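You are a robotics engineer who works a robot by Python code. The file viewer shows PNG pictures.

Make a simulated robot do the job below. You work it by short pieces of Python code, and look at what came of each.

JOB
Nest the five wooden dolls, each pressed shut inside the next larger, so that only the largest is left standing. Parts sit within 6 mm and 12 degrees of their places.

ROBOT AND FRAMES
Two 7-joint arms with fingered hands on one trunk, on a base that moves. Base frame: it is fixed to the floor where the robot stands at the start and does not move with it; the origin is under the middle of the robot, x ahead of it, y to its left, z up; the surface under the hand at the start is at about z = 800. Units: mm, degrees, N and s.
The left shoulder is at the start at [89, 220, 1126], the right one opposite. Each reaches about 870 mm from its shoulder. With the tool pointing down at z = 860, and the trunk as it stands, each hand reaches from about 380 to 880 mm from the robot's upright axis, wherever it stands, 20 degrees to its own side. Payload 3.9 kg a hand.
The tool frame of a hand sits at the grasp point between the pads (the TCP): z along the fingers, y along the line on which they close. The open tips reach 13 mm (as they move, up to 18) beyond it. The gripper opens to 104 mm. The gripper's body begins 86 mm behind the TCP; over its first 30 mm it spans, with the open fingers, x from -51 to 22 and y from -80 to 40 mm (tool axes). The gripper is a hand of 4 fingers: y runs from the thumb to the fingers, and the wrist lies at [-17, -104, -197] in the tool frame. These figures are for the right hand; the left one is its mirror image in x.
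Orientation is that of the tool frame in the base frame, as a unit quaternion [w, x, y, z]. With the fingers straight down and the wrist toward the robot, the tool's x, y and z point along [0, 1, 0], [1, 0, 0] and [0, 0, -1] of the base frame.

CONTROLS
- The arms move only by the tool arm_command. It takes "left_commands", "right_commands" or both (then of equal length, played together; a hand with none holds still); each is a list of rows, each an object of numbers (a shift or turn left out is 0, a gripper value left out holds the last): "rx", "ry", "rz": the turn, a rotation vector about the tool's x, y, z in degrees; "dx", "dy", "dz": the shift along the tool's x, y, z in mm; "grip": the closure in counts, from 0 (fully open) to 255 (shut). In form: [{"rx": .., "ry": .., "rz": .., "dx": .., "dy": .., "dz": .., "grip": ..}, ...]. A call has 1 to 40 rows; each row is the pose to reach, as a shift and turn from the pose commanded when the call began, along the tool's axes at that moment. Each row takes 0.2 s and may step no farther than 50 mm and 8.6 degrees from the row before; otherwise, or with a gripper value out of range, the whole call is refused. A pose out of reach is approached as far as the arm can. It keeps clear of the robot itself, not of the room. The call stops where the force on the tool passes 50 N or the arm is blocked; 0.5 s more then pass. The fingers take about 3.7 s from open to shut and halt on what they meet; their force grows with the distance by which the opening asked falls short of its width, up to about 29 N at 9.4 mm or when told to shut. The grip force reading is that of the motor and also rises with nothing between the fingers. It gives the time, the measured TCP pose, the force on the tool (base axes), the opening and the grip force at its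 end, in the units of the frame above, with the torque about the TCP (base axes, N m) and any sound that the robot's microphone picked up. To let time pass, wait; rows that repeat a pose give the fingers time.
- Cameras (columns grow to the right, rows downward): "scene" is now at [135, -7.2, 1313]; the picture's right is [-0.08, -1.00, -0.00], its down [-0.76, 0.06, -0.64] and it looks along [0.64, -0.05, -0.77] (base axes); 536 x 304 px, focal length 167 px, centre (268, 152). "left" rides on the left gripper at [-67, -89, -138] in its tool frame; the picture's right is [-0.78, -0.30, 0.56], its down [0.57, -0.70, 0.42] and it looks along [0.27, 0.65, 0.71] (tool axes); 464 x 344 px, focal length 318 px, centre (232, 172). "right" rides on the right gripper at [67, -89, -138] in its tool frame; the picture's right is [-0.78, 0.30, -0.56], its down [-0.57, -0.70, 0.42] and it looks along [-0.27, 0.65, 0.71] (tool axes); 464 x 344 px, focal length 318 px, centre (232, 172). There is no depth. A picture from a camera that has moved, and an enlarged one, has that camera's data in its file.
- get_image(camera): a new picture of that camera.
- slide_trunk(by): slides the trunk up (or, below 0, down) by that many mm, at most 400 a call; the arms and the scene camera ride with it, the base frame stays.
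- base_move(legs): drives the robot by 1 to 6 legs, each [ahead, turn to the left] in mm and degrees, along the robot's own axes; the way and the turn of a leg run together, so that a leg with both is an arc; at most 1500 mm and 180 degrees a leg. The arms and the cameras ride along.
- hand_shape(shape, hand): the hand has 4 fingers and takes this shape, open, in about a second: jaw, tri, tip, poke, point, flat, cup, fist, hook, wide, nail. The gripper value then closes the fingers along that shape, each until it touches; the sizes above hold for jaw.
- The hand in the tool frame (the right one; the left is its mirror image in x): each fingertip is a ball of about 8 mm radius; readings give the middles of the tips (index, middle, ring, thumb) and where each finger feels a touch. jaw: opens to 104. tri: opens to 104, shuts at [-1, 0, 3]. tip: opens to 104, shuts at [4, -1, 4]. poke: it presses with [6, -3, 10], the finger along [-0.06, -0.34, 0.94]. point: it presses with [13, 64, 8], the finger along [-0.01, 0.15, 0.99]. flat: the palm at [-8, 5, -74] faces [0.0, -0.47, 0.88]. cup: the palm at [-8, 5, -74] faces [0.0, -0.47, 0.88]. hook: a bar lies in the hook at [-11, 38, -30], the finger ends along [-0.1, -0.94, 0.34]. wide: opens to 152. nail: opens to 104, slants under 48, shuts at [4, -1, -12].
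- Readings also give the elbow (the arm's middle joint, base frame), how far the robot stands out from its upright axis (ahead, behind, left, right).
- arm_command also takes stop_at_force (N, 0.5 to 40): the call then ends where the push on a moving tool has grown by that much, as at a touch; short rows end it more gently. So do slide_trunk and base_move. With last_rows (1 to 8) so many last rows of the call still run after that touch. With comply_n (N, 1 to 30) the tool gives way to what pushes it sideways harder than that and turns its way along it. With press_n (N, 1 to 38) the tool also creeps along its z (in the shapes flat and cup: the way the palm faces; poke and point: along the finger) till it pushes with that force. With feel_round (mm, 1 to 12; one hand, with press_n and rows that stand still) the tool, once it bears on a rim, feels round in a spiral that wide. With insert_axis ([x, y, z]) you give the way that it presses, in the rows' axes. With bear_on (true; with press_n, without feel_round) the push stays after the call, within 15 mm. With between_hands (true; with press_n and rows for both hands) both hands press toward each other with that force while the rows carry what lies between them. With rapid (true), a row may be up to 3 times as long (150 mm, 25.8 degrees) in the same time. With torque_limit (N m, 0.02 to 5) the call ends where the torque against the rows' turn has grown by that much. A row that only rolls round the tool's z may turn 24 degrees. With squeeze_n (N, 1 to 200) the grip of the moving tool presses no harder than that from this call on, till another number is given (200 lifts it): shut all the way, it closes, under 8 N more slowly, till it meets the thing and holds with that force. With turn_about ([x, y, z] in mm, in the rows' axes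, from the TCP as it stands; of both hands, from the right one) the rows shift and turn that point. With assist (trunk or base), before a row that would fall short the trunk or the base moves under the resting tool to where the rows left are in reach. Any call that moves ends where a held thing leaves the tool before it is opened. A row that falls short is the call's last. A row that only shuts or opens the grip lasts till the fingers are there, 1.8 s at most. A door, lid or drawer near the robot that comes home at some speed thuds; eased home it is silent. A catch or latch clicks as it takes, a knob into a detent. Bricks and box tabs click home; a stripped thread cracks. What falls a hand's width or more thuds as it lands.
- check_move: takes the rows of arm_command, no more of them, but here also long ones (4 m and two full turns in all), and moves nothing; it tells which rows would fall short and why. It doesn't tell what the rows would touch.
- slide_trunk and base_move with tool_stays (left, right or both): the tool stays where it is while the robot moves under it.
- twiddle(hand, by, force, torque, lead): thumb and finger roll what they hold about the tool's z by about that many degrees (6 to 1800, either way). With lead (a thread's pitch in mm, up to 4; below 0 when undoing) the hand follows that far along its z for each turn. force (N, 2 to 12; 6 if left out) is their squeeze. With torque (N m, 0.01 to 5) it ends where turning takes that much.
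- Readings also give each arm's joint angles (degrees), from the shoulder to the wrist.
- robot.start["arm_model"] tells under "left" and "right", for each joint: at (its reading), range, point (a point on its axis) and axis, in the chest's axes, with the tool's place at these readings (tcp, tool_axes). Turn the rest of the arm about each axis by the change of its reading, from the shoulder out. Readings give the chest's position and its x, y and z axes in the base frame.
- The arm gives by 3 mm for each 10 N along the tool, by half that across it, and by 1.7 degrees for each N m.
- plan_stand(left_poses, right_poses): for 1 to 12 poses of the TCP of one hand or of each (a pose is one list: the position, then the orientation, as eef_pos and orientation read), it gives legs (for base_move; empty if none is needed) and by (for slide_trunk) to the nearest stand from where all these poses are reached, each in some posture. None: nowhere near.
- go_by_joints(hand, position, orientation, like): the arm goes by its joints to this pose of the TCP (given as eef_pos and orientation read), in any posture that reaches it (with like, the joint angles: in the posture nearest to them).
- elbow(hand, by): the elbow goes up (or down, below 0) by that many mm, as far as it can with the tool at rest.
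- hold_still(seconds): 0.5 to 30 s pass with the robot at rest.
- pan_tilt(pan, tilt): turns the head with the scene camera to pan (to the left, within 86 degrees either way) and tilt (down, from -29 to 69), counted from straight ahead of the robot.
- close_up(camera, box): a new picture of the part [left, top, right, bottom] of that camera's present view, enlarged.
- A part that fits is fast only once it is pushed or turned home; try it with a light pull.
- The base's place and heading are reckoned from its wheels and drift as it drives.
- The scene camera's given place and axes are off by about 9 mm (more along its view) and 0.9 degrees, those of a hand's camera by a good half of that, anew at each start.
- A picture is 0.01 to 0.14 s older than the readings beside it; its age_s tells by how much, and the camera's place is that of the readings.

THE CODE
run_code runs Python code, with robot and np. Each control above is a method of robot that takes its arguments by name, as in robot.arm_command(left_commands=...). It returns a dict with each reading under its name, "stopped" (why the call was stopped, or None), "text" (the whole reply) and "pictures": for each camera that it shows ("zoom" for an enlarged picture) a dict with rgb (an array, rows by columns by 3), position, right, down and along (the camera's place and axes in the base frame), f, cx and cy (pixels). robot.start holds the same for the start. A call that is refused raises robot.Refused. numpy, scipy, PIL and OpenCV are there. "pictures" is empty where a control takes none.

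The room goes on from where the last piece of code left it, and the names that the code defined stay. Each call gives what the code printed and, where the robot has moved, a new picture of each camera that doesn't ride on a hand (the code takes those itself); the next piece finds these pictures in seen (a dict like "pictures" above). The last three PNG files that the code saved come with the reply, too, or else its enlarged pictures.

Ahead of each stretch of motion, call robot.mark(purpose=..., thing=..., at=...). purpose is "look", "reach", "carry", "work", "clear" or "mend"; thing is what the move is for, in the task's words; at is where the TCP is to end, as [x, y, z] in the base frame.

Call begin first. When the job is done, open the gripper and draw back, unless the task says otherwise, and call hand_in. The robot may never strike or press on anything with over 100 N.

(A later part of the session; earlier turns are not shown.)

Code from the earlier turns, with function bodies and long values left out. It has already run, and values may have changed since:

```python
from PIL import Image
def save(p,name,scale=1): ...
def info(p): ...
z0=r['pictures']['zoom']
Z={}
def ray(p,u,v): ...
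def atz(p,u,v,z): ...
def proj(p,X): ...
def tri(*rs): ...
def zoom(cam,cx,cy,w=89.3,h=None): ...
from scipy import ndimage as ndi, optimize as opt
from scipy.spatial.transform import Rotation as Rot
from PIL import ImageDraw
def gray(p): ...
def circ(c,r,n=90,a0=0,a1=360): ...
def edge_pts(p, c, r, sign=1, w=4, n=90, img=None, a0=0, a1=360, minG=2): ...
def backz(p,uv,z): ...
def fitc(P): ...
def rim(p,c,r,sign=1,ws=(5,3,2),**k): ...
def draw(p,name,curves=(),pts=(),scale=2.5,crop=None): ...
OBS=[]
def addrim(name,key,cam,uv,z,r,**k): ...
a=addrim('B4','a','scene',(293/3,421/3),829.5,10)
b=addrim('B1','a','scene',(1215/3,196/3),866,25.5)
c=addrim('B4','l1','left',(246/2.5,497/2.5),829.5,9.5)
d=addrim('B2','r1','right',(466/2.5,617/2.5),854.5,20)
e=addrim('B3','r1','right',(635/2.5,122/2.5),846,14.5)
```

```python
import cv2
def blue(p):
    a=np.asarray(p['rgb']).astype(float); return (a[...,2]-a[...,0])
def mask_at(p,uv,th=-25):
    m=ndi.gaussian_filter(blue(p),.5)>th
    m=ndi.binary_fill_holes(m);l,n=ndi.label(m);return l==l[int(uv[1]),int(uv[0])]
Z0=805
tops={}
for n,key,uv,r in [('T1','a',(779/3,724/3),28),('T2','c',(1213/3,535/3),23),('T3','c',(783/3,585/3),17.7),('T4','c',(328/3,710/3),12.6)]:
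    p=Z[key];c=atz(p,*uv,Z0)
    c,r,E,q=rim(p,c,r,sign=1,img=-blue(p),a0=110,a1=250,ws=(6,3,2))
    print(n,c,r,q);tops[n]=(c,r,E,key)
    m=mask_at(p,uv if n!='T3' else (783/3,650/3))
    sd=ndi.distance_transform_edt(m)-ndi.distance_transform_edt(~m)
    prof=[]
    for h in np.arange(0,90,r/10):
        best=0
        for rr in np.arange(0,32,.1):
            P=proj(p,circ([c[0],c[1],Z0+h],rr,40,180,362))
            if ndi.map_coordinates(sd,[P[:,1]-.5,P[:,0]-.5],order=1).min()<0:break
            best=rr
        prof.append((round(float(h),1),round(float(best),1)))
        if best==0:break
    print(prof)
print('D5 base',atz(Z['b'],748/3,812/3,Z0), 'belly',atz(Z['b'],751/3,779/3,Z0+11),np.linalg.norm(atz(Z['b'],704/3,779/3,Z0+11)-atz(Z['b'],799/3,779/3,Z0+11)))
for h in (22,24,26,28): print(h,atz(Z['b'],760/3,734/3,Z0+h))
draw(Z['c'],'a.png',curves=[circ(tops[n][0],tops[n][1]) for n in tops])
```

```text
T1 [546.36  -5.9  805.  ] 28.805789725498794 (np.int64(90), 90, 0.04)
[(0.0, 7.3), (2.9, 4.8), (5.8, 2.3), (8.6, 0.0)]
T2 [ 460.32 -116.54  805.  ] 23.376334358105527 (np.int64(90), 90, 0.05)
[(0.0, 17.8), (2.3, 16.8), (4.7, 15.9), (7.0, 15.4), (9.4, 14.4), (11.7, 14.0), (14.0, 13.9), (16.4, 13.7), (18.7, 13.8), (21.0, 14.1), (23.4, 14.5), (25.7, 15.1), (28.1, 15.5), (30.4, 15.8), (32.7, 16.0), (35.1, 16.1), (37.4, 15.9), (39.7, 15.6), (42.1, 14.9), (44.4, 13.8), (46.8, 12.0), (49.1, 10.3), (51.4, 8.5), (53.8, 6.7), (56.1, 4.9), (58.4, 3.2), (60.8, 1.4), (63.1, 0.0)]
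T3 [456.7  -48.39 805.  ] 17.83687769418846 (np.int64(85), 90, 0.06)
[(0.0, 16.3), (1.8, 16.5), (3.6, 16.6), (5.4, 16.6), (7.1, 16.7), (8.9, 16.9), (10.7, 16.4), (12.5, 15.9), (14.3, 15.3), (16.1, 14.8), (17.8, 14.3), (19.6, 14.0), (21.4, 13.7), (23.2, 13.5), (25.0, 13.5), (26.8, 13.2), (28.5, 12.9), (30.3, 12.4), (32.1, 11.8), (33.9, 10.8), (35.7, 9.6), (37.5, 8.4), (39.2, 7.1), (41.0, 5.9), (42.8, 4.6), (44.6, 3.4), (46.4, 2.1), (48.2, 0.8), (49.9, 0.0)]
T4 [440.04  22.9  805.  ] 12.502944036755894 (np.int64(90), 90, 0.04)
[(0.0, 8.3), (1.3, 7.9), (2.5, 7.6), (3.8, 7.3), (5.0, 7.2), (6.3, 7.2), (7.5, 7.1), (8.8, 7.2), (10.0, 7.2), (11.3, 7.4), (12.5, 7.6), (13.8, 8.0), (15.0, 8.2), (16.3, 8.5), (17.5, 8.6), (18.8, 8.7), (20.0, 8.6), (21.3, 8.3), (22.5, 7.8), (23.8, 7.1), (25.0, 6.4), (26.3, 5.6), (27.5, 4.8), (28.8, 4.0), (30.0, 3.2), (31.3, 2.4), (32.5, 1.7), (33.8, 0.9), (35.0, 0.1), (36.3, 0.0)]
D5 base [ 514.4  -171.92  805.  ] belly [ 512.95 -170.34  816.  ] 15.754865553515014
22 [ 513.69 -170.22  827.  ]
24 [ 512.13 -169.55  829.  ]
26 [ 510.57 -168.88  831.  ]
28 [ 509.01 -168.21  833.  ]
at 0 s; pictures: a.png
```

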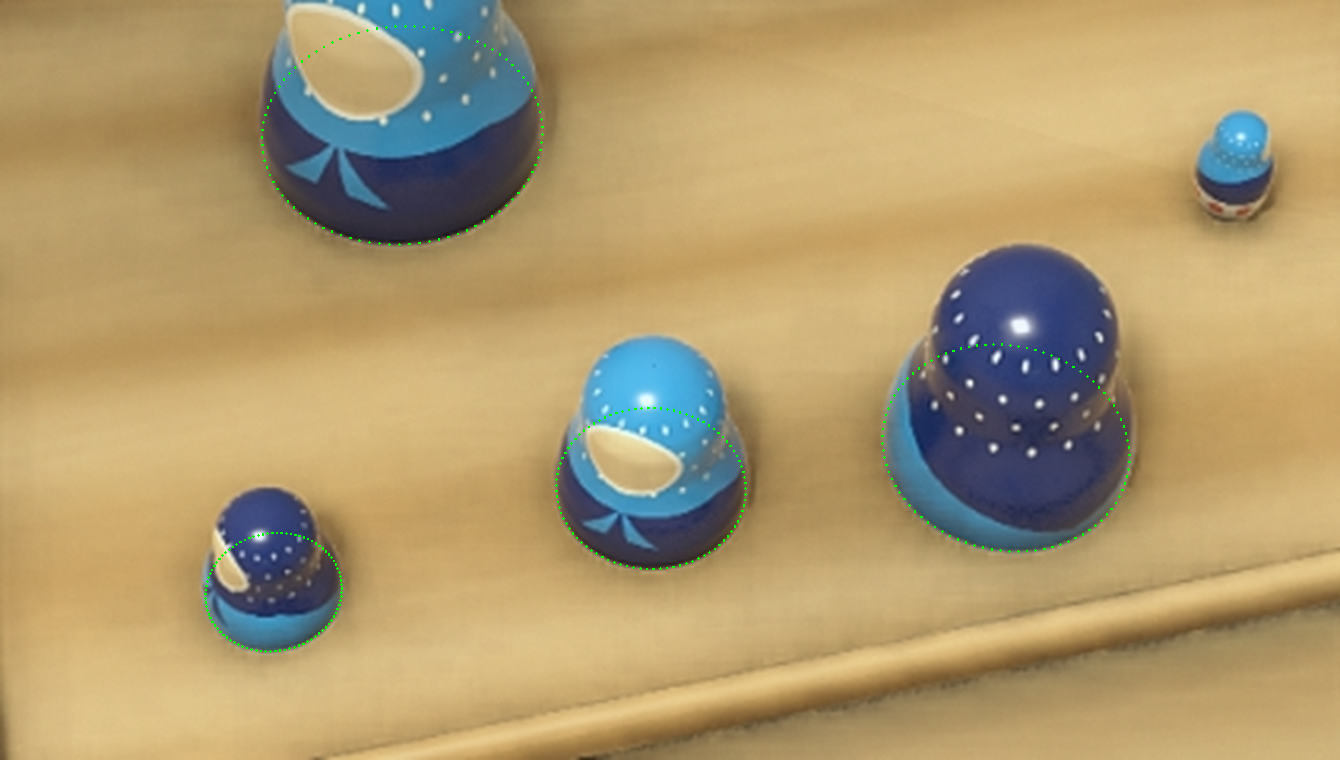

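```python
S=dict(robot.start)
def Rq(q): return Rot.from_quat([q[1],q[2],q[3],q[0]])
def Ryaw(yaw):
    a=np.radians(yaw);y=np.array([np.cos(a),np.sin(a),0]);z=np.array([0,0,-1.]);return Rot.from_matrix(np.c_[np.cross(y,z),y,z])
def pose(h='right',s=None):
    s=s or S; return np.array(s[h+'_eef_pos'],float),Rq(s[h+'_orientation'])
def path_rows(wps,yaw=None,h='right',speed=160,blend=25,grip=None,n=None,R1=None,gspan=(0,1),g0=None):
    p0,R0=pose(h)
    if R1 is None: R1=R0 if yaw is None else Ryaw(yaw)
    P=[p0]+[np.array(w,float) for w in wps]
    pts=[P[0]]
    for i in range(1,len(P)-1):
        a,b,c=P[i-1:i+2];la,lc=np.linalg.norm(b-a),np.linalg.norm(c-b)
        s_=b+(a-b)/la*min(blend,la/2);e_=b+(c-b)/lc*min(blend,lc/2)
        pts+=[(1-t)**2*s_+2*t*(1-t)*b+t*t*e_ for t in np.linspace(0,1,12)]
    pts=np.array(pts+[P[-1]]);cum=np.r_[0,np.cumsum(np.linalg.norm(np.diff(pts,axis=0),axis=1)+1e-9)]
    rv=(R0.inv()*R1).as_rotvec(degrees=True)
    if n is None: n=int(max(2,np.ceil(cum[-1]*1.5/(speed*.2)),np.ceil(np.linalg.norm(rv)*1.5/8)))
    rows=[]
    for i in range(1,n+1):
        t=i/n;s=3*t*t-2*t**3
        q=np.array([np.interp(s*cum[-1],cum,pts[:,k]) for k in range(3)]);d=R0.inv().apply(q-p0)
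        row=dict(zip(['dx','dy','dz','rx','ry','rz'],map(float,np.r_[d,rv*s])))
        if grip is not None and t>=gspan[0]: row['grip']=int(grip)
        rows.append(row)
    return rows
def show(r,h='right'):
    print('stopped',r.get('stopped'),'t',r['t'])
    p,R=pose(h,r);M=R.as_matrix()
    print(' pos',p,'yaw %.1f'%np.degrees(np.arctan2(M[1,1],M[0,1])),'z axis',np.round(M[:,2]*57.3,1)[:2],'F',r[h+'_contact_force'],'w',r[h+'_width'],'gf',r[h+'_finger_force'])
    print(' tips',r[h+'_fingertips'],'q',r[h+'_joint angles'],'elbow',r[h+'_elbow'],'chest',r['chest position'])
    for l in r['text'].split('\n'):
        if l.split(':')[0] not in robot.start: print('  |',l)
def upd(r):
    S.update({k:v for k,v in r.items() if k!='pictures'}); show(r); return r
def cmd(rows,**k): return upd(robot.arm_command(right_commands=rows,**k))
def absrow(p,yaw,h='right'):
    p0,R0=pose(h);return dict(zip(['dx','dy','dz','rx','ry','rz'],map(float,np.r_[R0.inv().apply(np.array(p)-p0),(R0.inv()*Ryaw(yaw)).as_rotvec(degrees=True)])))
for yaw in (45,60,75):
    W=[(513,-170,900),(513,-170,830),(513,-170,915),(603,78,915),(603,78,840),(603,78,905),(440,23,905),(440,23,825),(440,23,915),(603,78,930),(660,-206,930),(660,-206,850),(457,-48,900),(457,-48,830),(569,-236,960),(610,-82,960),(546,-6,850)]
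    print(yaw,robot.check_move(right_commands=[absrow(w,yaw) for w in W])['text'])
robot.mark(purpose='reach',thing='smallest doll',at=[513,-170,831])
r=upd(robot.hand_shape(shape='tri',hand='right'))
```

```text
45 every row is in reach
right fingertips at the last pose, as now bent (base frame): [[580.0, 44.0, 849.0], [597.0, 29.0, 848.0], [613.0, 11.0, 852.0], [504.0, -49.0, 850.0]]
60 every row is in reach
right fingertips at the last pose, as now bent (base frame): [[566.0, 51.0, 849.0], [586.0, 40.0, 848.0], [606.0, 28.0, 852.0], [517.0, -58.0, 850.0]]
75 every row is in reach
right fingertips at the last pose, as now bent (base frame): [[550.0, 54.0, 849.0], [573.0, 49.0, 848.0], [596.0, 42.0, 852.0], [531.0, -64.0, 850.0]]
stopped None t 0.9
 pos [ 507.2 -330.3 1097.3] yaw -0.2 z axis [-0.1  0.1] F [0.3, 0.1, 0.0] w 103.9 gf 0.1
 tips [[12.3, 58.7, 3.0], [-11.3, 60.2, 4.3], [-29.8, -7.3, -50.3], [0.0, -59.4, -0.1]] q [47.4, 115.3, -27.4, 128.2, 97.3, -63.2, 42.3] elbow [83.0, -484.6, 1240.7] chest [0.4, -0.8, 1113.9]
at 1 s; pictures: scene
```

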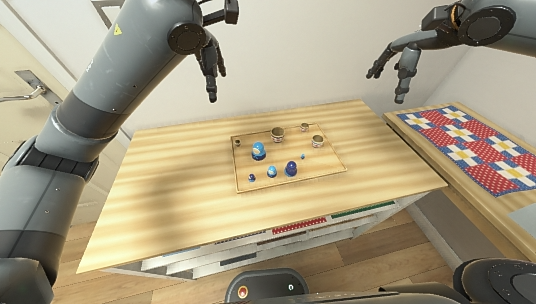

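```python
def tipsW(s=None,h='right'):
    s=s or S;p,R=pose(h,s);return p+R.apply(np.array(s[h+'_fingertips']))
def full(cam): 
    p=robot.get_image(camera=cam)['pictures'][cam];p=dict(p);p['S']=dict(S);p['cam']=cam;return p
def zat(cam,X,w=None,mm=None,base=None):
    b=base or full(cam);uv=proj(b,X)
    if mm is not None: w=mm*b['f']/((np.array(X)-b['position'])@np.array(b['along']))
    p=dict(zoom(cam,uv[0],uv[1],min(w,460)));p['S']=dict(S);p['cam']=cam;return p
def sph(p,c,r,n=60):
    o=np.array(p['position']);d=np.array(c)-o;L=np.linalg.norm(d);d/=L
    e1=np.array(p['right'])-d*(d@np.array(p['right']));e1/=np.linalg.norm(e1);e2=np.cross(d,e1)
    a=np.linspace(0,2*np.pi,n,endpoint=False);rr=r*np.sqrt(1-r*r/L/L)
    return np.array(c)-d*r*r/L+rr*(np.cos(a)[:,None]*e1+np.sin(a)[:,None]*e2)
T=tipsW()
Z['f1']=zat('right',T[:2].mean(0),80);draw(Z['f1'],'a.png',curves=[sph(Z['f1'],t,8) for t in T])
Z['f2']=zat('scene',T[[0,1,3,3]].mean(0),90);draw(Z['f2'],'b.png',curves=[sph(Z['f2'],t,8) for t in T])
TL=tipsW(h='left')
Z['f3']=zat('scene',TL[[0,1,3,3]].mean(0),90);draw(Z['f3'],'c.png',curves=[sph(Z['f3'],t,8) for t in TL])
```

```text
at 1 s; pictures: a.png, b.png, c.png
```

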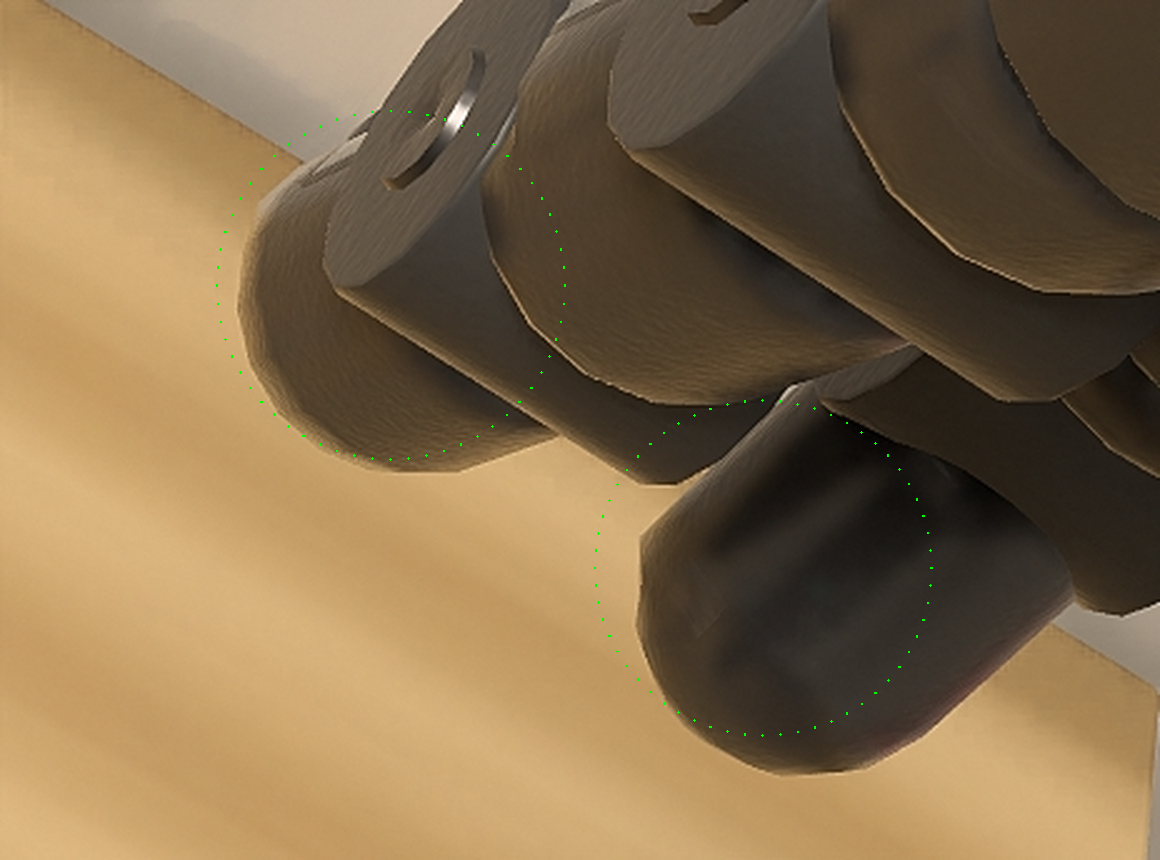

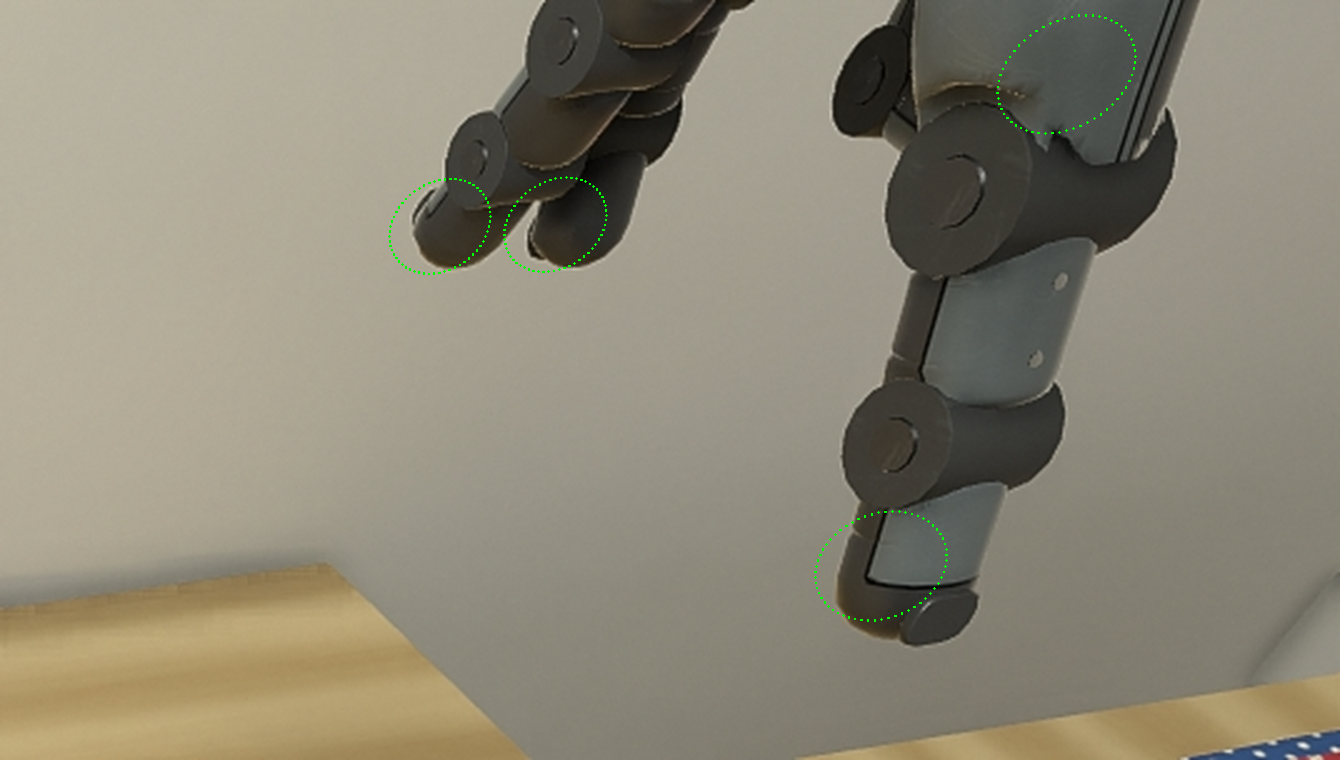

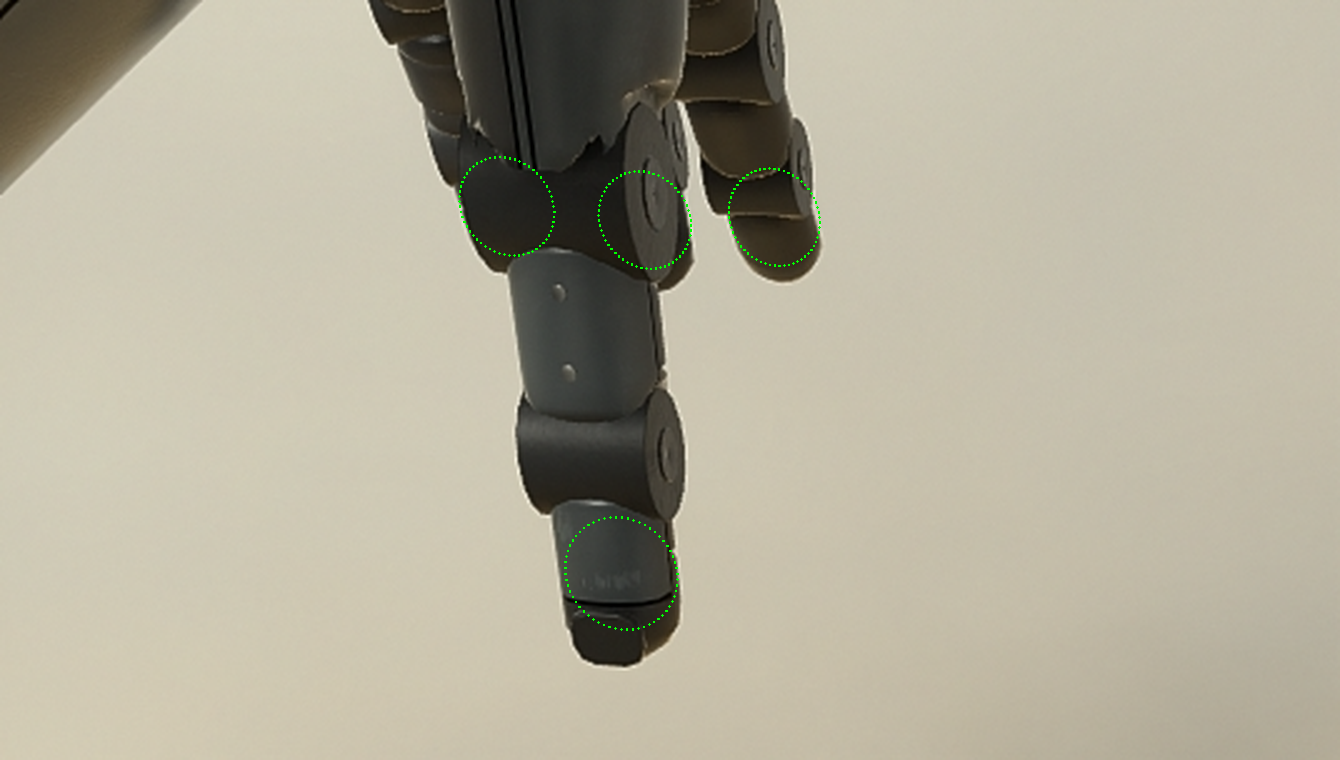

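```python
def G(w): return int(round(255*(1-w/104)))
rr=path_rows([(512,-215,985)],yaw=42,grip=G(32),n=9)
ll=path_rows([(520,285,1107)],h='left',n=9)
print(robot.check_move(right_commands=rr,left_commands=ll)['text'])
robot.mark(purpose='reach',thing='smallest doll',at=[513,-170,831])
r=upd(robot.arm_command(right_commands=rr,left_commands=ll));show(r,'left')
Z['w1']=full('right');save(Z['w1'],'a.png',2)
```

```text
every row is in reach
left fingertips at the last pose, as now bent (base frame): [[577.0, 274.0, 1104.0], [578.0, 297.0, 1103.0], [578.0, 321.0, 1107.0], [458.0, 286.0, 1106.0]]
right fingertips at the last pose, as now bent (base frame): [[549.0, -167.0, 983.0], [565.0, -183.0, 982.0], [528.0, -242.0, 1037.0], [468.0, -255.0, 985.0]]
stopped None t 3.1
 pos [ 515.3 -214.9  984.5] yaw 42.1 z axis [0. 0.] F [0.5, 0.6, 0.8] w 31.6 gf 0.2
 tips [[9.2, 23.9, 3.7], [-12.0, 23.9, 3.8], [-30.0, -7.0, -54.3], [0.6, -25.0, 3.9]] q [43.3, 94.0, -33.9, 130.3, 94.6, -54.2, 9.7] elbow [158.5, -498.3, 1164.1] chest [0.6, 0.3, 1119.1]
  | left joints allow a turn about the tool's z of: [130.0, -150.0]
  | right joints allow a turn about the tool's z of: [150.0, -190.0]
stopped None t 3.1
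 pos [ 520.3  286.1 1104.4] yaw 0.0 z axis [ 0.1 -0.1] F [0.8, -0.1, -0.3] w 103.6 gf 0.0
 tips [[-11.8, 58.8, 3.1], [11.6, 60.0, 3.3], [35.3, 59.9, -0.1], [0.1, -60.8, 0.8]] q [36.6, 80.6, -4.4, 127.5, 76.1, -93.0, 47.6] elbow [183.1, 493.4, 1116.1] chest [0.6, 0.3, 1119.1]
  | left joints allow a turn about the tool's z of: [130.0, -150.0]
  | right joints allow a turn about the tool's z of: [150.0, -190.0]
at 3 s; pictures: scene, a.png
```

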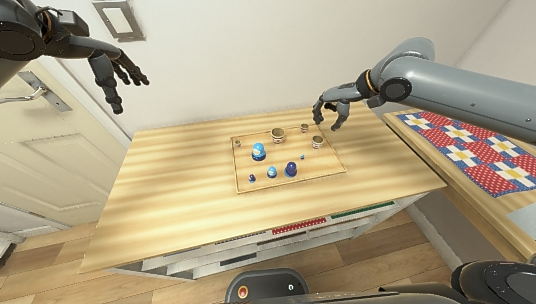

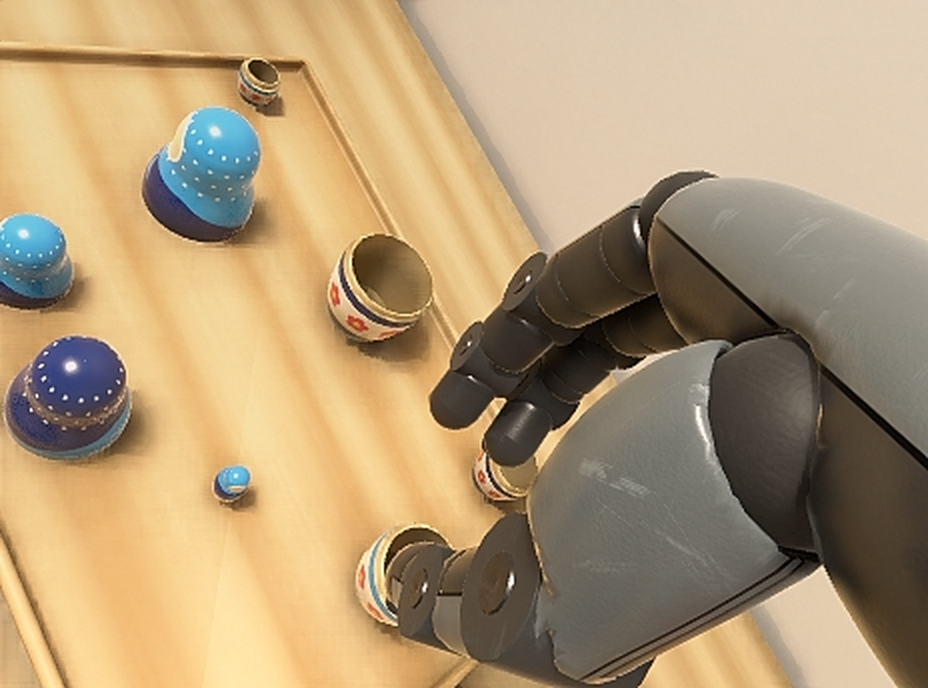

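```python
for o in OBS: o['st']=0; o['kind']='circ'
for n,(c,r_,E,key) in tops.items(): OBS.append(dict(n=n,p=Z[key],cam='scene',E=E,st=0,kind='circ'))
OBJ={'B4':[602.5,78,829.5,9.6],'B3':[661,-205.5,846,14.9],'B2':[569.5,-235.8,854.5,20.2],'B1':[611,-82,863,25.3]}
for n,(c,r_,E,key) in tops.items(): OBJ[n]=list(c)+[r_]
CAL={c:np.zeros(6) for c in ('scene','left','right')}
STN={}
def corr(p,cam=None,st=None,cal=None,stn=None):
    cam=cam or p['cam'];x=(cal or CAL)[cam]
    A=np.c_[p['right'],p['down'],p['along']];U,_,Vt=np.linalg.svd(A);A=U@Vt
    pos=np.array(p['position'])+A@x[:3];A=A@Rot.from_rotvec(x[3:],degrees=True).as_matrix()
    y=(STN if stn is None else stn).get((cam,st))
    if y is not None:
        pos=pos+y[:3];A=Rot.from_rotvec(y[3:],degrees=True).as_matrix()@A
    q=dict(p);q.update(position=pos,right=A[:,0],down=A[:,1],along=A[:,2]);return q
def rays(p,E):
    d=np.array(p['along'])+np.outer((E[:,0]-p['cx'])/p['f'],p['right'])+np.outer((E[:,1]-p['cy'])/p['f'],p['down'])
    return np.array(p['position']),d/np.linalg.norm(d,axis=1)[:,None]
def search(p,c,r,img,a0=0,a1=360,R=8,step=.5):
    g=ndi.gaussian_filter(img,1.);best=(-1e9,None)
    for dx in np.arange(-R,R+.01,step):
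        for dy in np.arange(-R,R+.01,step):
            cc=np.array(c)+[dx,dy,0];A=proj(p,circ(cc,r+.5,48,a0,a1));B=proj(p,circ(cc,r-.5,48,a0,a1))
            v=ndi.map_coordinates(g,[A[:,1]-.5,A[:,0]-.5],order=1,mode='nearest')-ndi.map_coordinates(g,[B[:,1]-.5,B[:,0]-.5],order=1,mode='nearest')
            v=np.clip(v,-50,50).mean()
            if v>best[0]:best=(v,cc)
    return best[1]
def observe(n,cam,st,base=None,R=8,add=True,arc=None):
    c=np.array(OBJ[n][:3]);r=OBJ[n][3]
    p=zat(cam,c,mm=max(4*r,60) if cam!='scene' else 220,base=base);q=corr(p,cam,st)
    if n[0]=='T':
        az=np.degrees(np.arctan2(q['position'][1]-c[1],q['position'][0]-c[0]));k=dict(a0=az-70,a1=az+70);img=-blue(p)
    else: k={};img=gray(p)
    if arc: k=dict(a0=arc[0],a1=arc[1])
    c1=search(q,c,r,img,R=R,**k)
    s=q['f']/np.linalg.norm(c-q['position'])
    c2,r2,E,qq=rim(q,c1,r,ws=(max(2.5,s*1.0),max(2,s*.6)),img=img,**k)
    print(n,cam,st,c2,round(r2,2),'d',c2-c,qq)
    if add: OBS.append(dict(n=n,p=p,cam=cam,E=E,st=st,kind='circ'))
    return draw(q,None,pts=[E],scale=1.2)
def sheet(ims,name,cols=3):
    w=max(i.width for i in ims);h=max(i.height for i in ims);rows=(len(ims)+cols-1)//cols
    im=Image.new('RGB',(w*min(cols,len(ims)),h*rows))
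    for k,i in enumerate(ims): im.paste(i,(k%cols*w,k//cols*h))
    im.save(name)
ims=[observe(n,'right',1,Z['w1']) for n in ('B1','B4','T1','T2','T3')]
Z['d5r1']=zat('right',[513,-170,820],mm=70);ims.append(draw(Z['d5r1'],None,scale=1.2))
sheet(ims,'a.png')
ims=[observe(n,'scene',1) for n in ('B1','B2','B3','B4','T1','T2','T3','T4')]
Z['f4']=zat('scene',tipsW()[[0,3]].mean(0),70);draw(Z['f4'],'b.png',curves=[sph(Z['f4'],t,8) for t in tipsW()])
Z['f5']=zat('right',tipsW()[[0,3]].mean(0),200);draw(Z['f5'],'c.png',curves=[sph(Z['f5'],t,8) for t in tipsW()])
```

```text
B1 right 1 [612.86 -90.24 863.  ] 25.62 d [ 1.86 -8.24  0.  ] (np.int64(90), 90, 0.04)
B4 right 1 [602.47  81.43 829.5 ] 10.02 d [-0.03  3.43  0.  ] (np.int64(90), 90, 0.03)
T1 right 1 [543.54  -1.1  805.  ] 29.7 d [-2.82  4.8   0.  ] (np.int64(90), 90, 0.03)
T2 right 1 [ 455.1  -115.32  805.  ] 24.05 d [-5.22  1.23  0.  ] (np.int64(87), 90, 0.02)
T3 right 1 [456.99 -42.55 805.  ] 15.9 d [0.29 5.84 0.  ] (np.int64(75), 76, 0.07)
B1 scene 1 [610.92 -86.25 863.  ] 25.22 d [-0.08 -4.25  0.  ] (np.int64(90), 90, 0.09)
B2 scene 1 [ 567.62 -236.03  854.5 ] 20.0 d [-1.88 -0.23  0.  ] (np.int64(90), 90, 0.05)
B3 scene 1 [ 658.27 -206.73  846.  ] 14.72 d [-2.73 -1.23  0.  ] (np.int64(90), 90, 0.07)
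B4 scene 1 [602.11  75.4  829.5 ] 9.6 d [-0.39 -2.6   0.  ] (np.int64(90), 90, 0.06)
T1 scene 1 [546.32  -5.79 805.  ] 28.73 d [-0.04  0.11  0.  ] (np.int64(90), 90, 0.05)
T2 scene 1 [ 460.18 -116.51  805.  ] 23.4 d [-0.14  0.04  0.  ] (np.int64(90), 90, 0.04)
T3 scene 1 [456.56 -48.48 805.  ] 17.85 d [-0.14 -0.1   0.  ] (np.int64(89), 90, 0.05)
T4 scene 1 [440.03  23.01 805.  ] 12.37 d [-0.01  0.11  0.  ] (np.int64(90), 90, 0.05)
at 3 s; pictures: a.png, b.png, c.png
```

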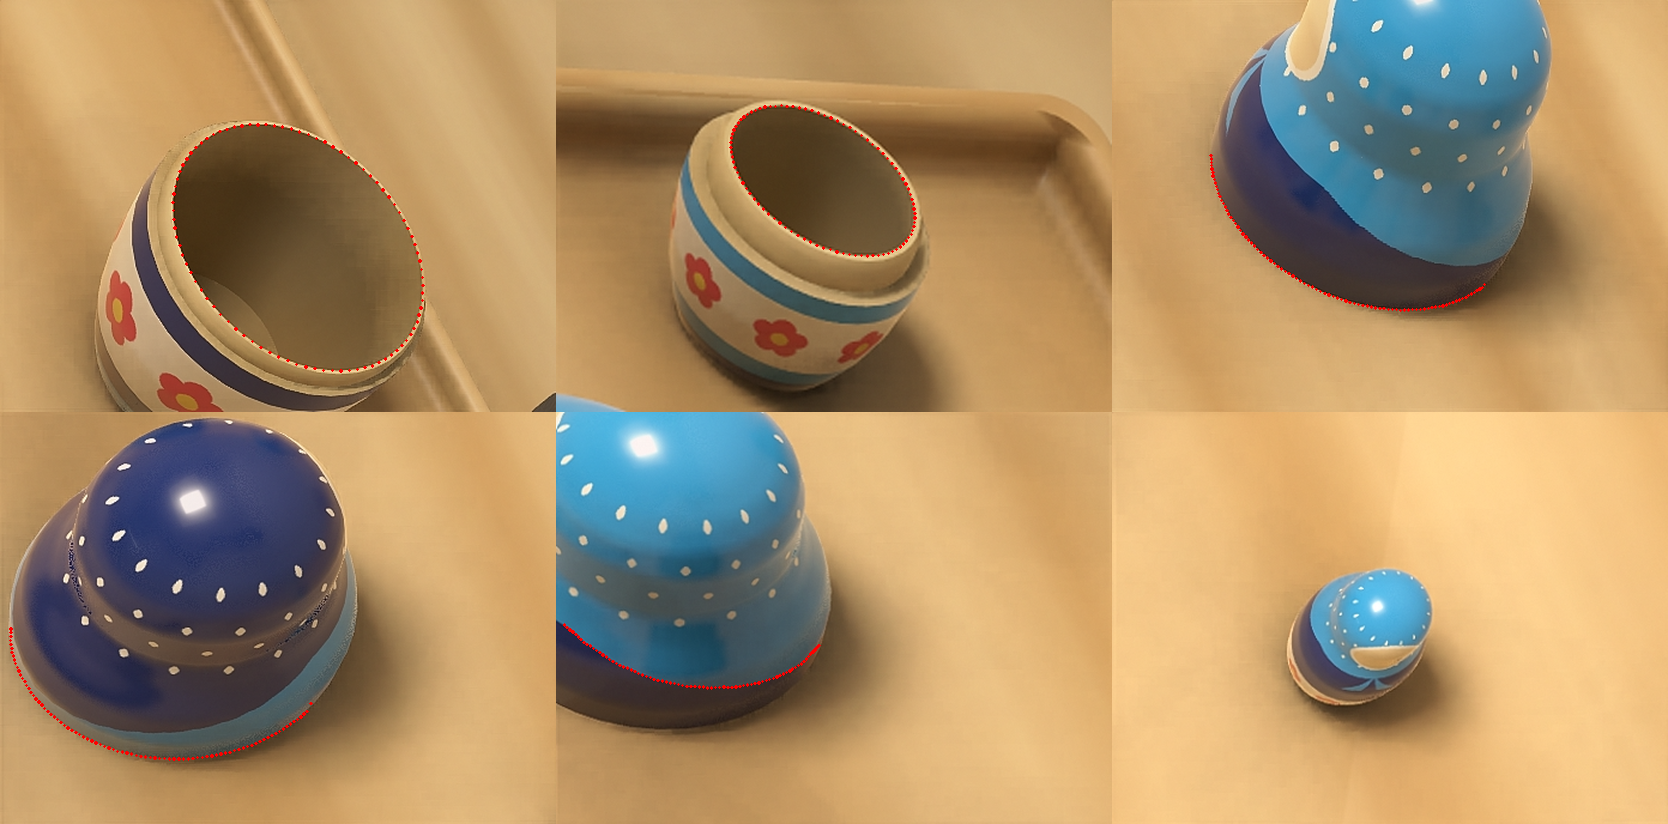

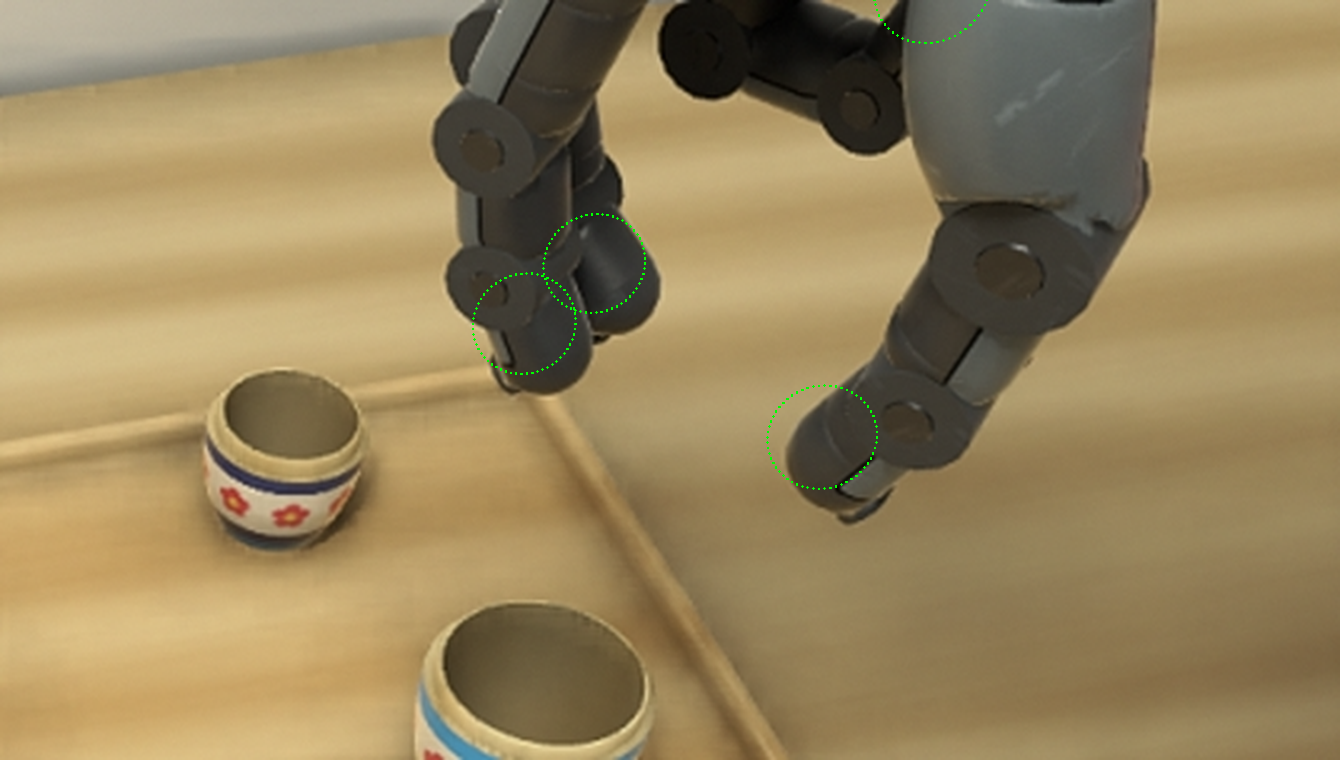

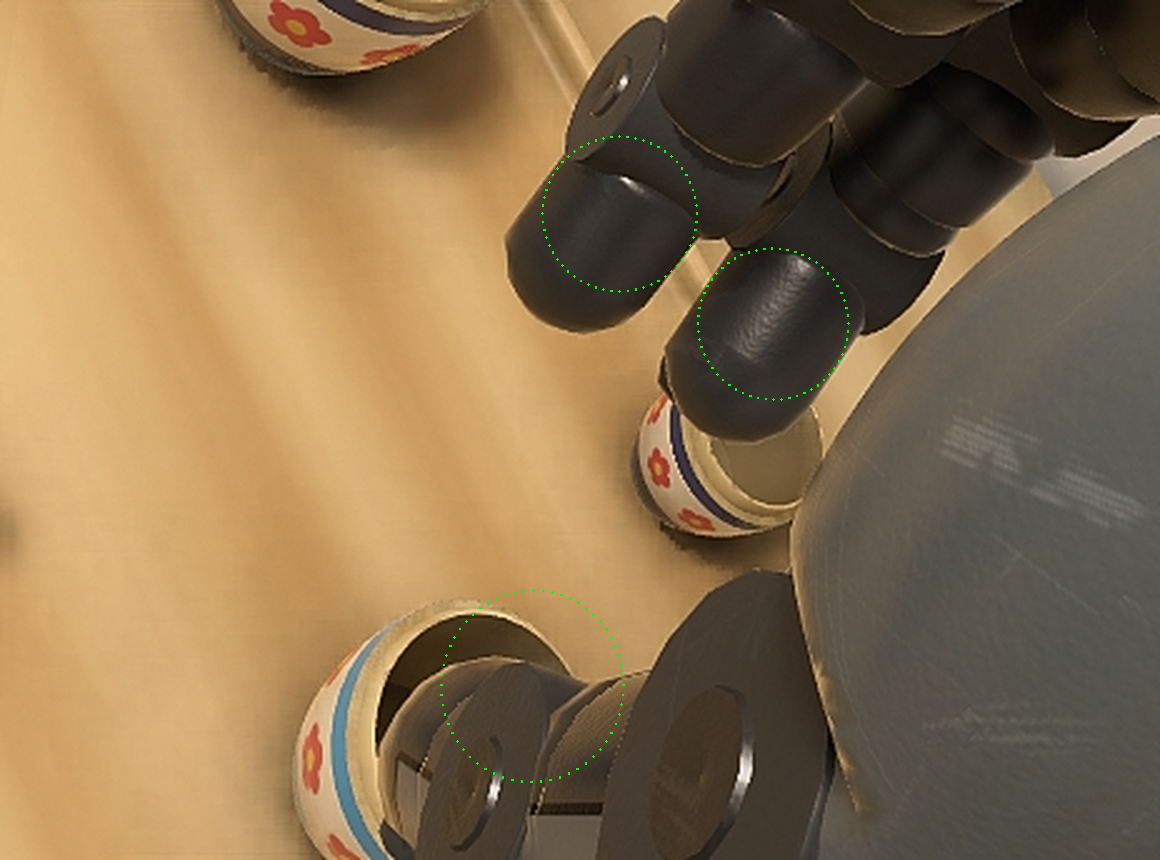

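```python
OBS=[o for o in OBS if not(o['n']=='T3' and o['cam']=='right' and o['st']==1) and not (o['n']=='B1' and o['cam']=='left')]
def Amat(p):
    A=np.c_[p['right'],p['down'],p['along']];U,_,Vt=np.linalg.svd(A);return U@Vt
ANOM=Ryaw(0).as_matrix().T@Amat(p0right);CNOM=np.array([67,-89,-138.])
def tool_of(p):
    R=Amat(p)@ANOM.T;return np.array(p['position'])-R@CNOM,Rot.from_matrix(R)
for p in (p0right,Z['w1']):
    t,R=tool_of(p);M=R.as_matrix();print(t,np.degrees(np.arctan2(M[1,1],M[0,1])),M[:,2]*57.3)
def bundle(verbose=True,extra=None):
    names=sorted({o['n'] for o in OBS});cams=['scene','left','right']
    sts=sorted({(o['cam'],o['st']) for o in OBS})
    x0=np.concatenate([CAL[c] for c in cams]+[OBJ[n] for n in names]+[STN.get(s,np.zeros(6)) for s in sts])
    def unpack(x):
        cal={c:x[6*i:6*i+6] for i,c in enumerate(cams)};k=18
        ob={n:x[k+4*i:k+4*i+4] for i,n in enumerate(names)};k+=4*len(names)
        return cal,ob,{s:x[k+6*i:k+6*i+6] for i,s in enumerate(sts)}
    def res(x,det=False):
        cal,ob,stn=unpack(x);R=[]
        for o in OBS:
            q=corr(o['p'],o['cam'],o['st'],cal,stn);E=o['E'][::max(1,len(o['E'])//15)];c=ob[o['n']]
            O,D=rays(q,E)
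            if o['kind']=='circ':
                P=O+D*((c[2]-O[2])/D[:,2])[:,None];e=np.linalg.norm(P[:,:2]-c[:2],axis=1)-c[3]
            else: e=np.linalg.norm(np.cross(c[:3]-O,D),axis=1)-c[3]
            sg=(.25 if o['cam']=='scene' else .12)*(1 if o['n'][0]=='B' else 2)
            if det: print('  ',o['n'],o['cam'],o['st'],'mean %.2f rms %.2f'%(e.mean(),np.sqrt((e**2).mean())))
            R.append((e-.6*e.mean())/sg)
        for c in cams: R.append(cal[c]/(np.array([5,5,8,.55,.55,.55])*(1 if c=='scene' else .55)))
        for s in sts: R.append(stn[s]/np.array([.1,.1,.1,.015,.015,.015]))
        zt=np.array([ob[n][2] for n in names if n in('T1','T2','T3','T4')]);R.append((zt-zt.mean())/.05)
        if extra: R.append(extra(cal,ob))
        return np.concatenate(R)
    s=opt.least_squares(res,x0,loss='soft_l1',f_scale=2,x_scale='jac',max_nfev=30)
    cal,ob,stn=unpack(s.x);sd=np.sqrt(np.diag(np.linalg.pinv(s.jac.T@s.jac)));c2,o2,_=unpack(sd)
    CAL.update(cal);OBJ.update(ob);STN.update(stn)
    if verbose: res(s.x,True)
    print('cost',s.cost)
    for c in cams: print(c,cal[c],'+-',c2[c])
    for n in names: print(n,ob[n],'+-',o2[n])
bundle()
```

```text
[ 507.4 -331.1 1099.3] 1.272221872585406e-14 [ -0.   -0.  -57.3]
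[ 512.68 -214.76  984.35] 42.122067856027236 [ -0.03   0.02 -57.3 ]
   B4 scene 0 mean -0.08 rms 0.15
   B1 scene 0 mean -0.06 rms 0.15
   B2 scene 0 mean 0.09 rms 0.24
   B3 scene 0 mean 0.04 rms 0.17
   B4 left 0 mean -0.06 rms 0.08
   B2 right 0 mean -0.04 rms 0.08
   B3 right 0 mean -0.03 rms 0.07
   T1 scene 0 mean -0.31 rms 0.33
   T2 scene 0 mean -0.50 rms 0.53
   T3 scene 0 mean -0.04 rms 0.08
   T4 scene 0 mean 0.05 rms 0.09
   B1 right 1 mean 0.03 rms 0.07
   B4 right 1 mean 0.08 rms 0.09
   T1 right 1 mean 0.15 rms 0.16
   T2 right 1 mean 0.15 rms 0.20
   B1 scene 1 mean -0.07 rms 0.14
   B2 scene 1 mean 0.09 rms 0.18
   B3 scene 1 mean 0.09 rms 0.18
   B4 scene 1 mean -0.07 rms 0.11
   T1 scene 1 mean -0.35 rms 0.36
   T2 scene 1 mean -0.30 rms 0.35
   T3 scene 1 mean 0.04 rms 0.10
   T4 scene 1 mean -0.05 rms 0.09
cost 53.77118824304857
scene [ 1.18  0.08 -7.41 -0.02 -0.07 -0.51] +- [3.12 2.33 3.11 0.15 0.23 0.23]
left [ 1.39 -0.59 -2.94  0.06  0.16 -0.2 ] +- [2.45 2.21 3.49 0.26 0.28 0.32]
right [ 1.17 -0.53  4.15 -0.05  0.   -0.88] +- [1.76 2.12 2.68 0.18 0.17 0.22]
B1 [619.76 -87.71 855.85  25.99] +- [2.16 2.4  3.74 0.19]
B2 [ 572.01 -239.78  852.66   20.33] +- [2.94 1.42 4.39 0.15]
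B3 [ 662.27 -208.64  845.1    14.88] +- [3.56 1.8  4.47 0.12]
B4 [601.19  76.79 829.25   9.75] +- [2.56 2.96 3.73 0.09]
T1 [543.62  -5.88 806.85  29.11] +- [2.06 2.57 3.87 0.28]
T2 [ 458.42 -118.37  806.85   24.04] +- [1.42 2.14 3.87 0.28]
T3 [454.01 -49.5  806.85  17.96] +- [1.67 2.35 3.87 0.43]
T4 [436.54  22.31 806.85  12.49] +- [1.91 2.65 3.87 0.43]
at 3 s; pictures: none, as the robot has not moved
```

```python
ST=1
def sync():
    global CAMR,TP,TR,ST
    CAMR=full('right');TP,TR=tool_of(CAMR);M=TR.as_matrix()
    print(' st',ST,'tool(cam)',TP,'yaw %.2f'%np.degrees(np.arctan2(M[1,1],M[0,1])),'tilt',M[:2,2]*57.3)
def pose(h='right',s=None):
    if h=='right' and s is None: return TP.copy(),TR
    s=s or S; return np.array(s[h+'_eef_pos'],float),Rq(s[h+'_orientation'])
def tipsW(): return TP+TR.apply(np.array(S['right_fingertips']))
def cmd(rows,**k):
    global ST
    r=upd(robot.arm_command(right_commands=rows,**k));ST+=1;sync();return r
sync()
qa=corr(Z['b'],'scene',0);qb=corr(Z['d5r1'],'right',1)
hd,e=tri(ray(qa,760/3,734/3),ray(qb,(1388-1112)/1.2,(620-412)/1.2));print(hd,e)
r=cmd(path_rows([(hd[0],hd[1],900),(hd[0],hd[1],868)],yaw=65,speed=140))
save(CAMR,'a.png',2)
```

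```text
st 1 tool(cam) [ 512.68 -214.76  984.35] yaw 42.12 tilt [-0.03  0.02]
[ 513.88 -172.7   827.16] [0.5, 0.5]
stopped None t 4.9
 pos [ 515.7 -172.1  869.3] yaw 64.9 z axis [ 0.1 -0.1] F [0.3, 0.2, -0.6] w 31.7 gf 0.1
 tips [[9.2, 23.9, 3.7], [-12.0, 23.9, 3.8], [-30.0, -7.0, -54.3], [0.6, -25.0, 3.9]] q [39.6, 77.1, -43.1, 122.4, 91.7, -53.4, -16.9] elbow [201.5, -481.3, 1087.1] chest [0.5, 0.4, 1119.1]
  | right joints allow a turn about the tool's z of: [160.0, -170.0]
 st 2 tool(cam) [ 513.97 -171.66  871.17] yaw 65.23 tilt [ 0.06 -0.25]
at 5 s; pictures: scene, a.png
```

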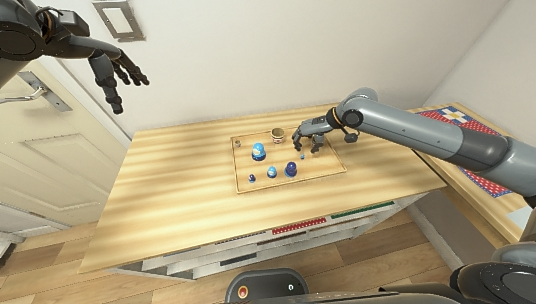

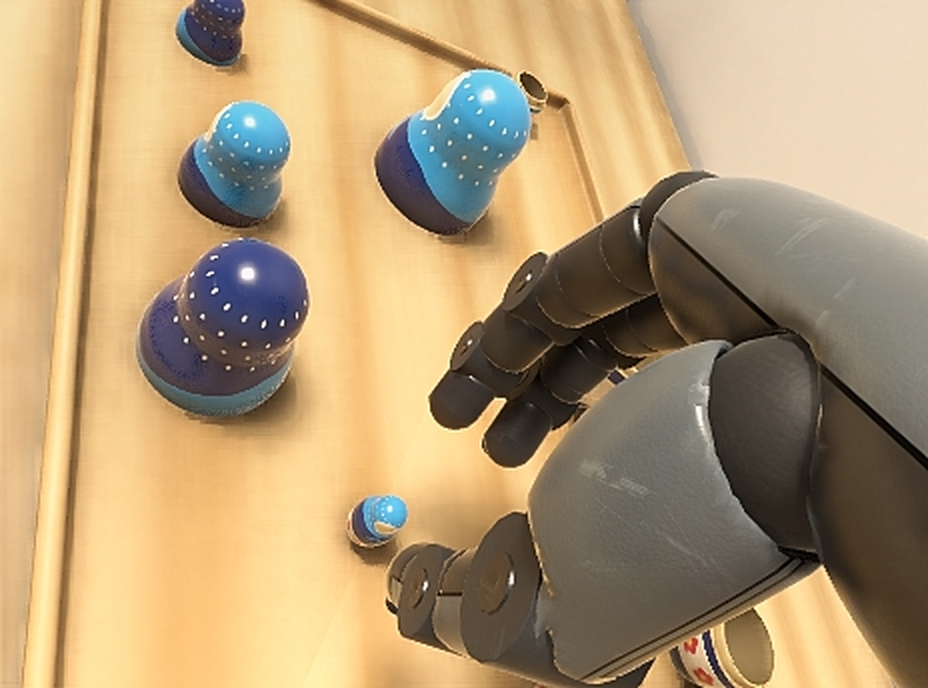

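```python
def curve_edges(p,P,C,img,w,minG=2,closed=True):
    g=ndi.gaussian_filter(img,.5);out=[];idx=[]
    for k,q in enumerate(P):
        t=P[(k+1)%len(P)]-P[k-1];t/=np.linalg.norm(t);nn=np.array([t[1],-t[0]])
        if nn@(q-C)<0: nn=-nn
        s=np.arange(-w,w+.01,.1);xy=q+s[:,None]*nn
        if xy.min()<1 or xy[:,0].max()>g.shape[1]-2 or xy[:,1].max()>g.shape[0]-2: continue
        v=ndi.gaussian_filter1d(ndi.map_coordinates(g,[xy[:,1]-.5,xy[:,0]-.5],order=1),4,mode='nearest')
        d=np.gradient(v)*10;i=np.argmax(d)
        if d[i]>minG and 2<i<len(s)-3: out.append(xy[i]);idx.append(k)
    return np.array(out),np.array(idx)
ims=[observe(n,'right',2,CAMR,R=3) for n in ('T1','T2','T3','T4')]
ims.append(observe('B2','right',2,CAMR,R=6))
ims.append(observe('B4','right',2,CAMR,R=5,arc=(-90,100)))
sheet(ims,'a.png')
for n in ('B1','B4','T1','T2','T3','T4'): observe(n,'scene',2,R=2)
Z['d5r2']=zat('right',hd-[0,0,5],mm=55)
Z['f6']=zat('scene',TP-[0,0,25],mm=150);q=corr(Z['f6']);draw(q,'b.png',curves=[sph(q,t,8) for t in tipsW()]+[sph(q,hd,5.2)])
q=corr(Z['d5r2']);draw(q,'c.png',curves=[sph(q,hd,5.2)])
```

```text
T1 right 2 [545.99  -4.32 806.85] 29.54 d [2.38 1.56 0.  ] (np.int64(90), 90, 0.04)
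T2 right 2 [ 459.86 -118.6   806.85] 23.98 d [ 1.44 -0.23  0.  ] (np.int64(87), 90, 0.02)
T3 right 2 [455.33 -49.49 806.85] 18.47 d [1.32 0.01 0.  ] (np.int64(88), 88, 0.03)
T4 right 2 [437.46  22.42 806.85] 13.14 d [0.92 0.12 0.  ] (np.int64(90), 90, 0.02)
B2 right 2 [ 572.36 -204.06  852.66] 18.58 d [ 0.35 35.72  0.  ] (np.int64(28), 44, 0.3)
B4 right 2 [604.35  79.64 829.25] 9.83 d [3.16 2.85 0.  ] (np.int64(90), 90, 0.02)
B1 scene 2 [619.62 -87.51 855.85] 25.93 d [-0.14  0.2   0.  ] (np.int64(88), 90, 0.11)
B4 scene 2 [601.48  76.96 829.25] 9.67 d [0.29 0.17 0.  ] (np.int64(90), 90, 0.06)
T1 scene 2 [543.91  -5.65 806.85] 29.01 d [0.29 0.23 0.  ] (np.int64(90), 90, 0.05)
T2 scene 2 [ 458.45 -117.98  806.85] 23.56 d [0.03 0.39 0.  ] (np.int64(90), 90, 0.04)
T3 scene 2 [454.06 -49.47 806.85] 18.09 d [0.05 0.03 0.  ] (np.int64(87), 90, 0.04)
T4 scene 2 [436.63  22.36 806.85] 12.56 d [0.09 0.05 0.  ] (np.int64(90), 90, 0.04)
at 5 s; pictures: a.png, b.png, c.png
```

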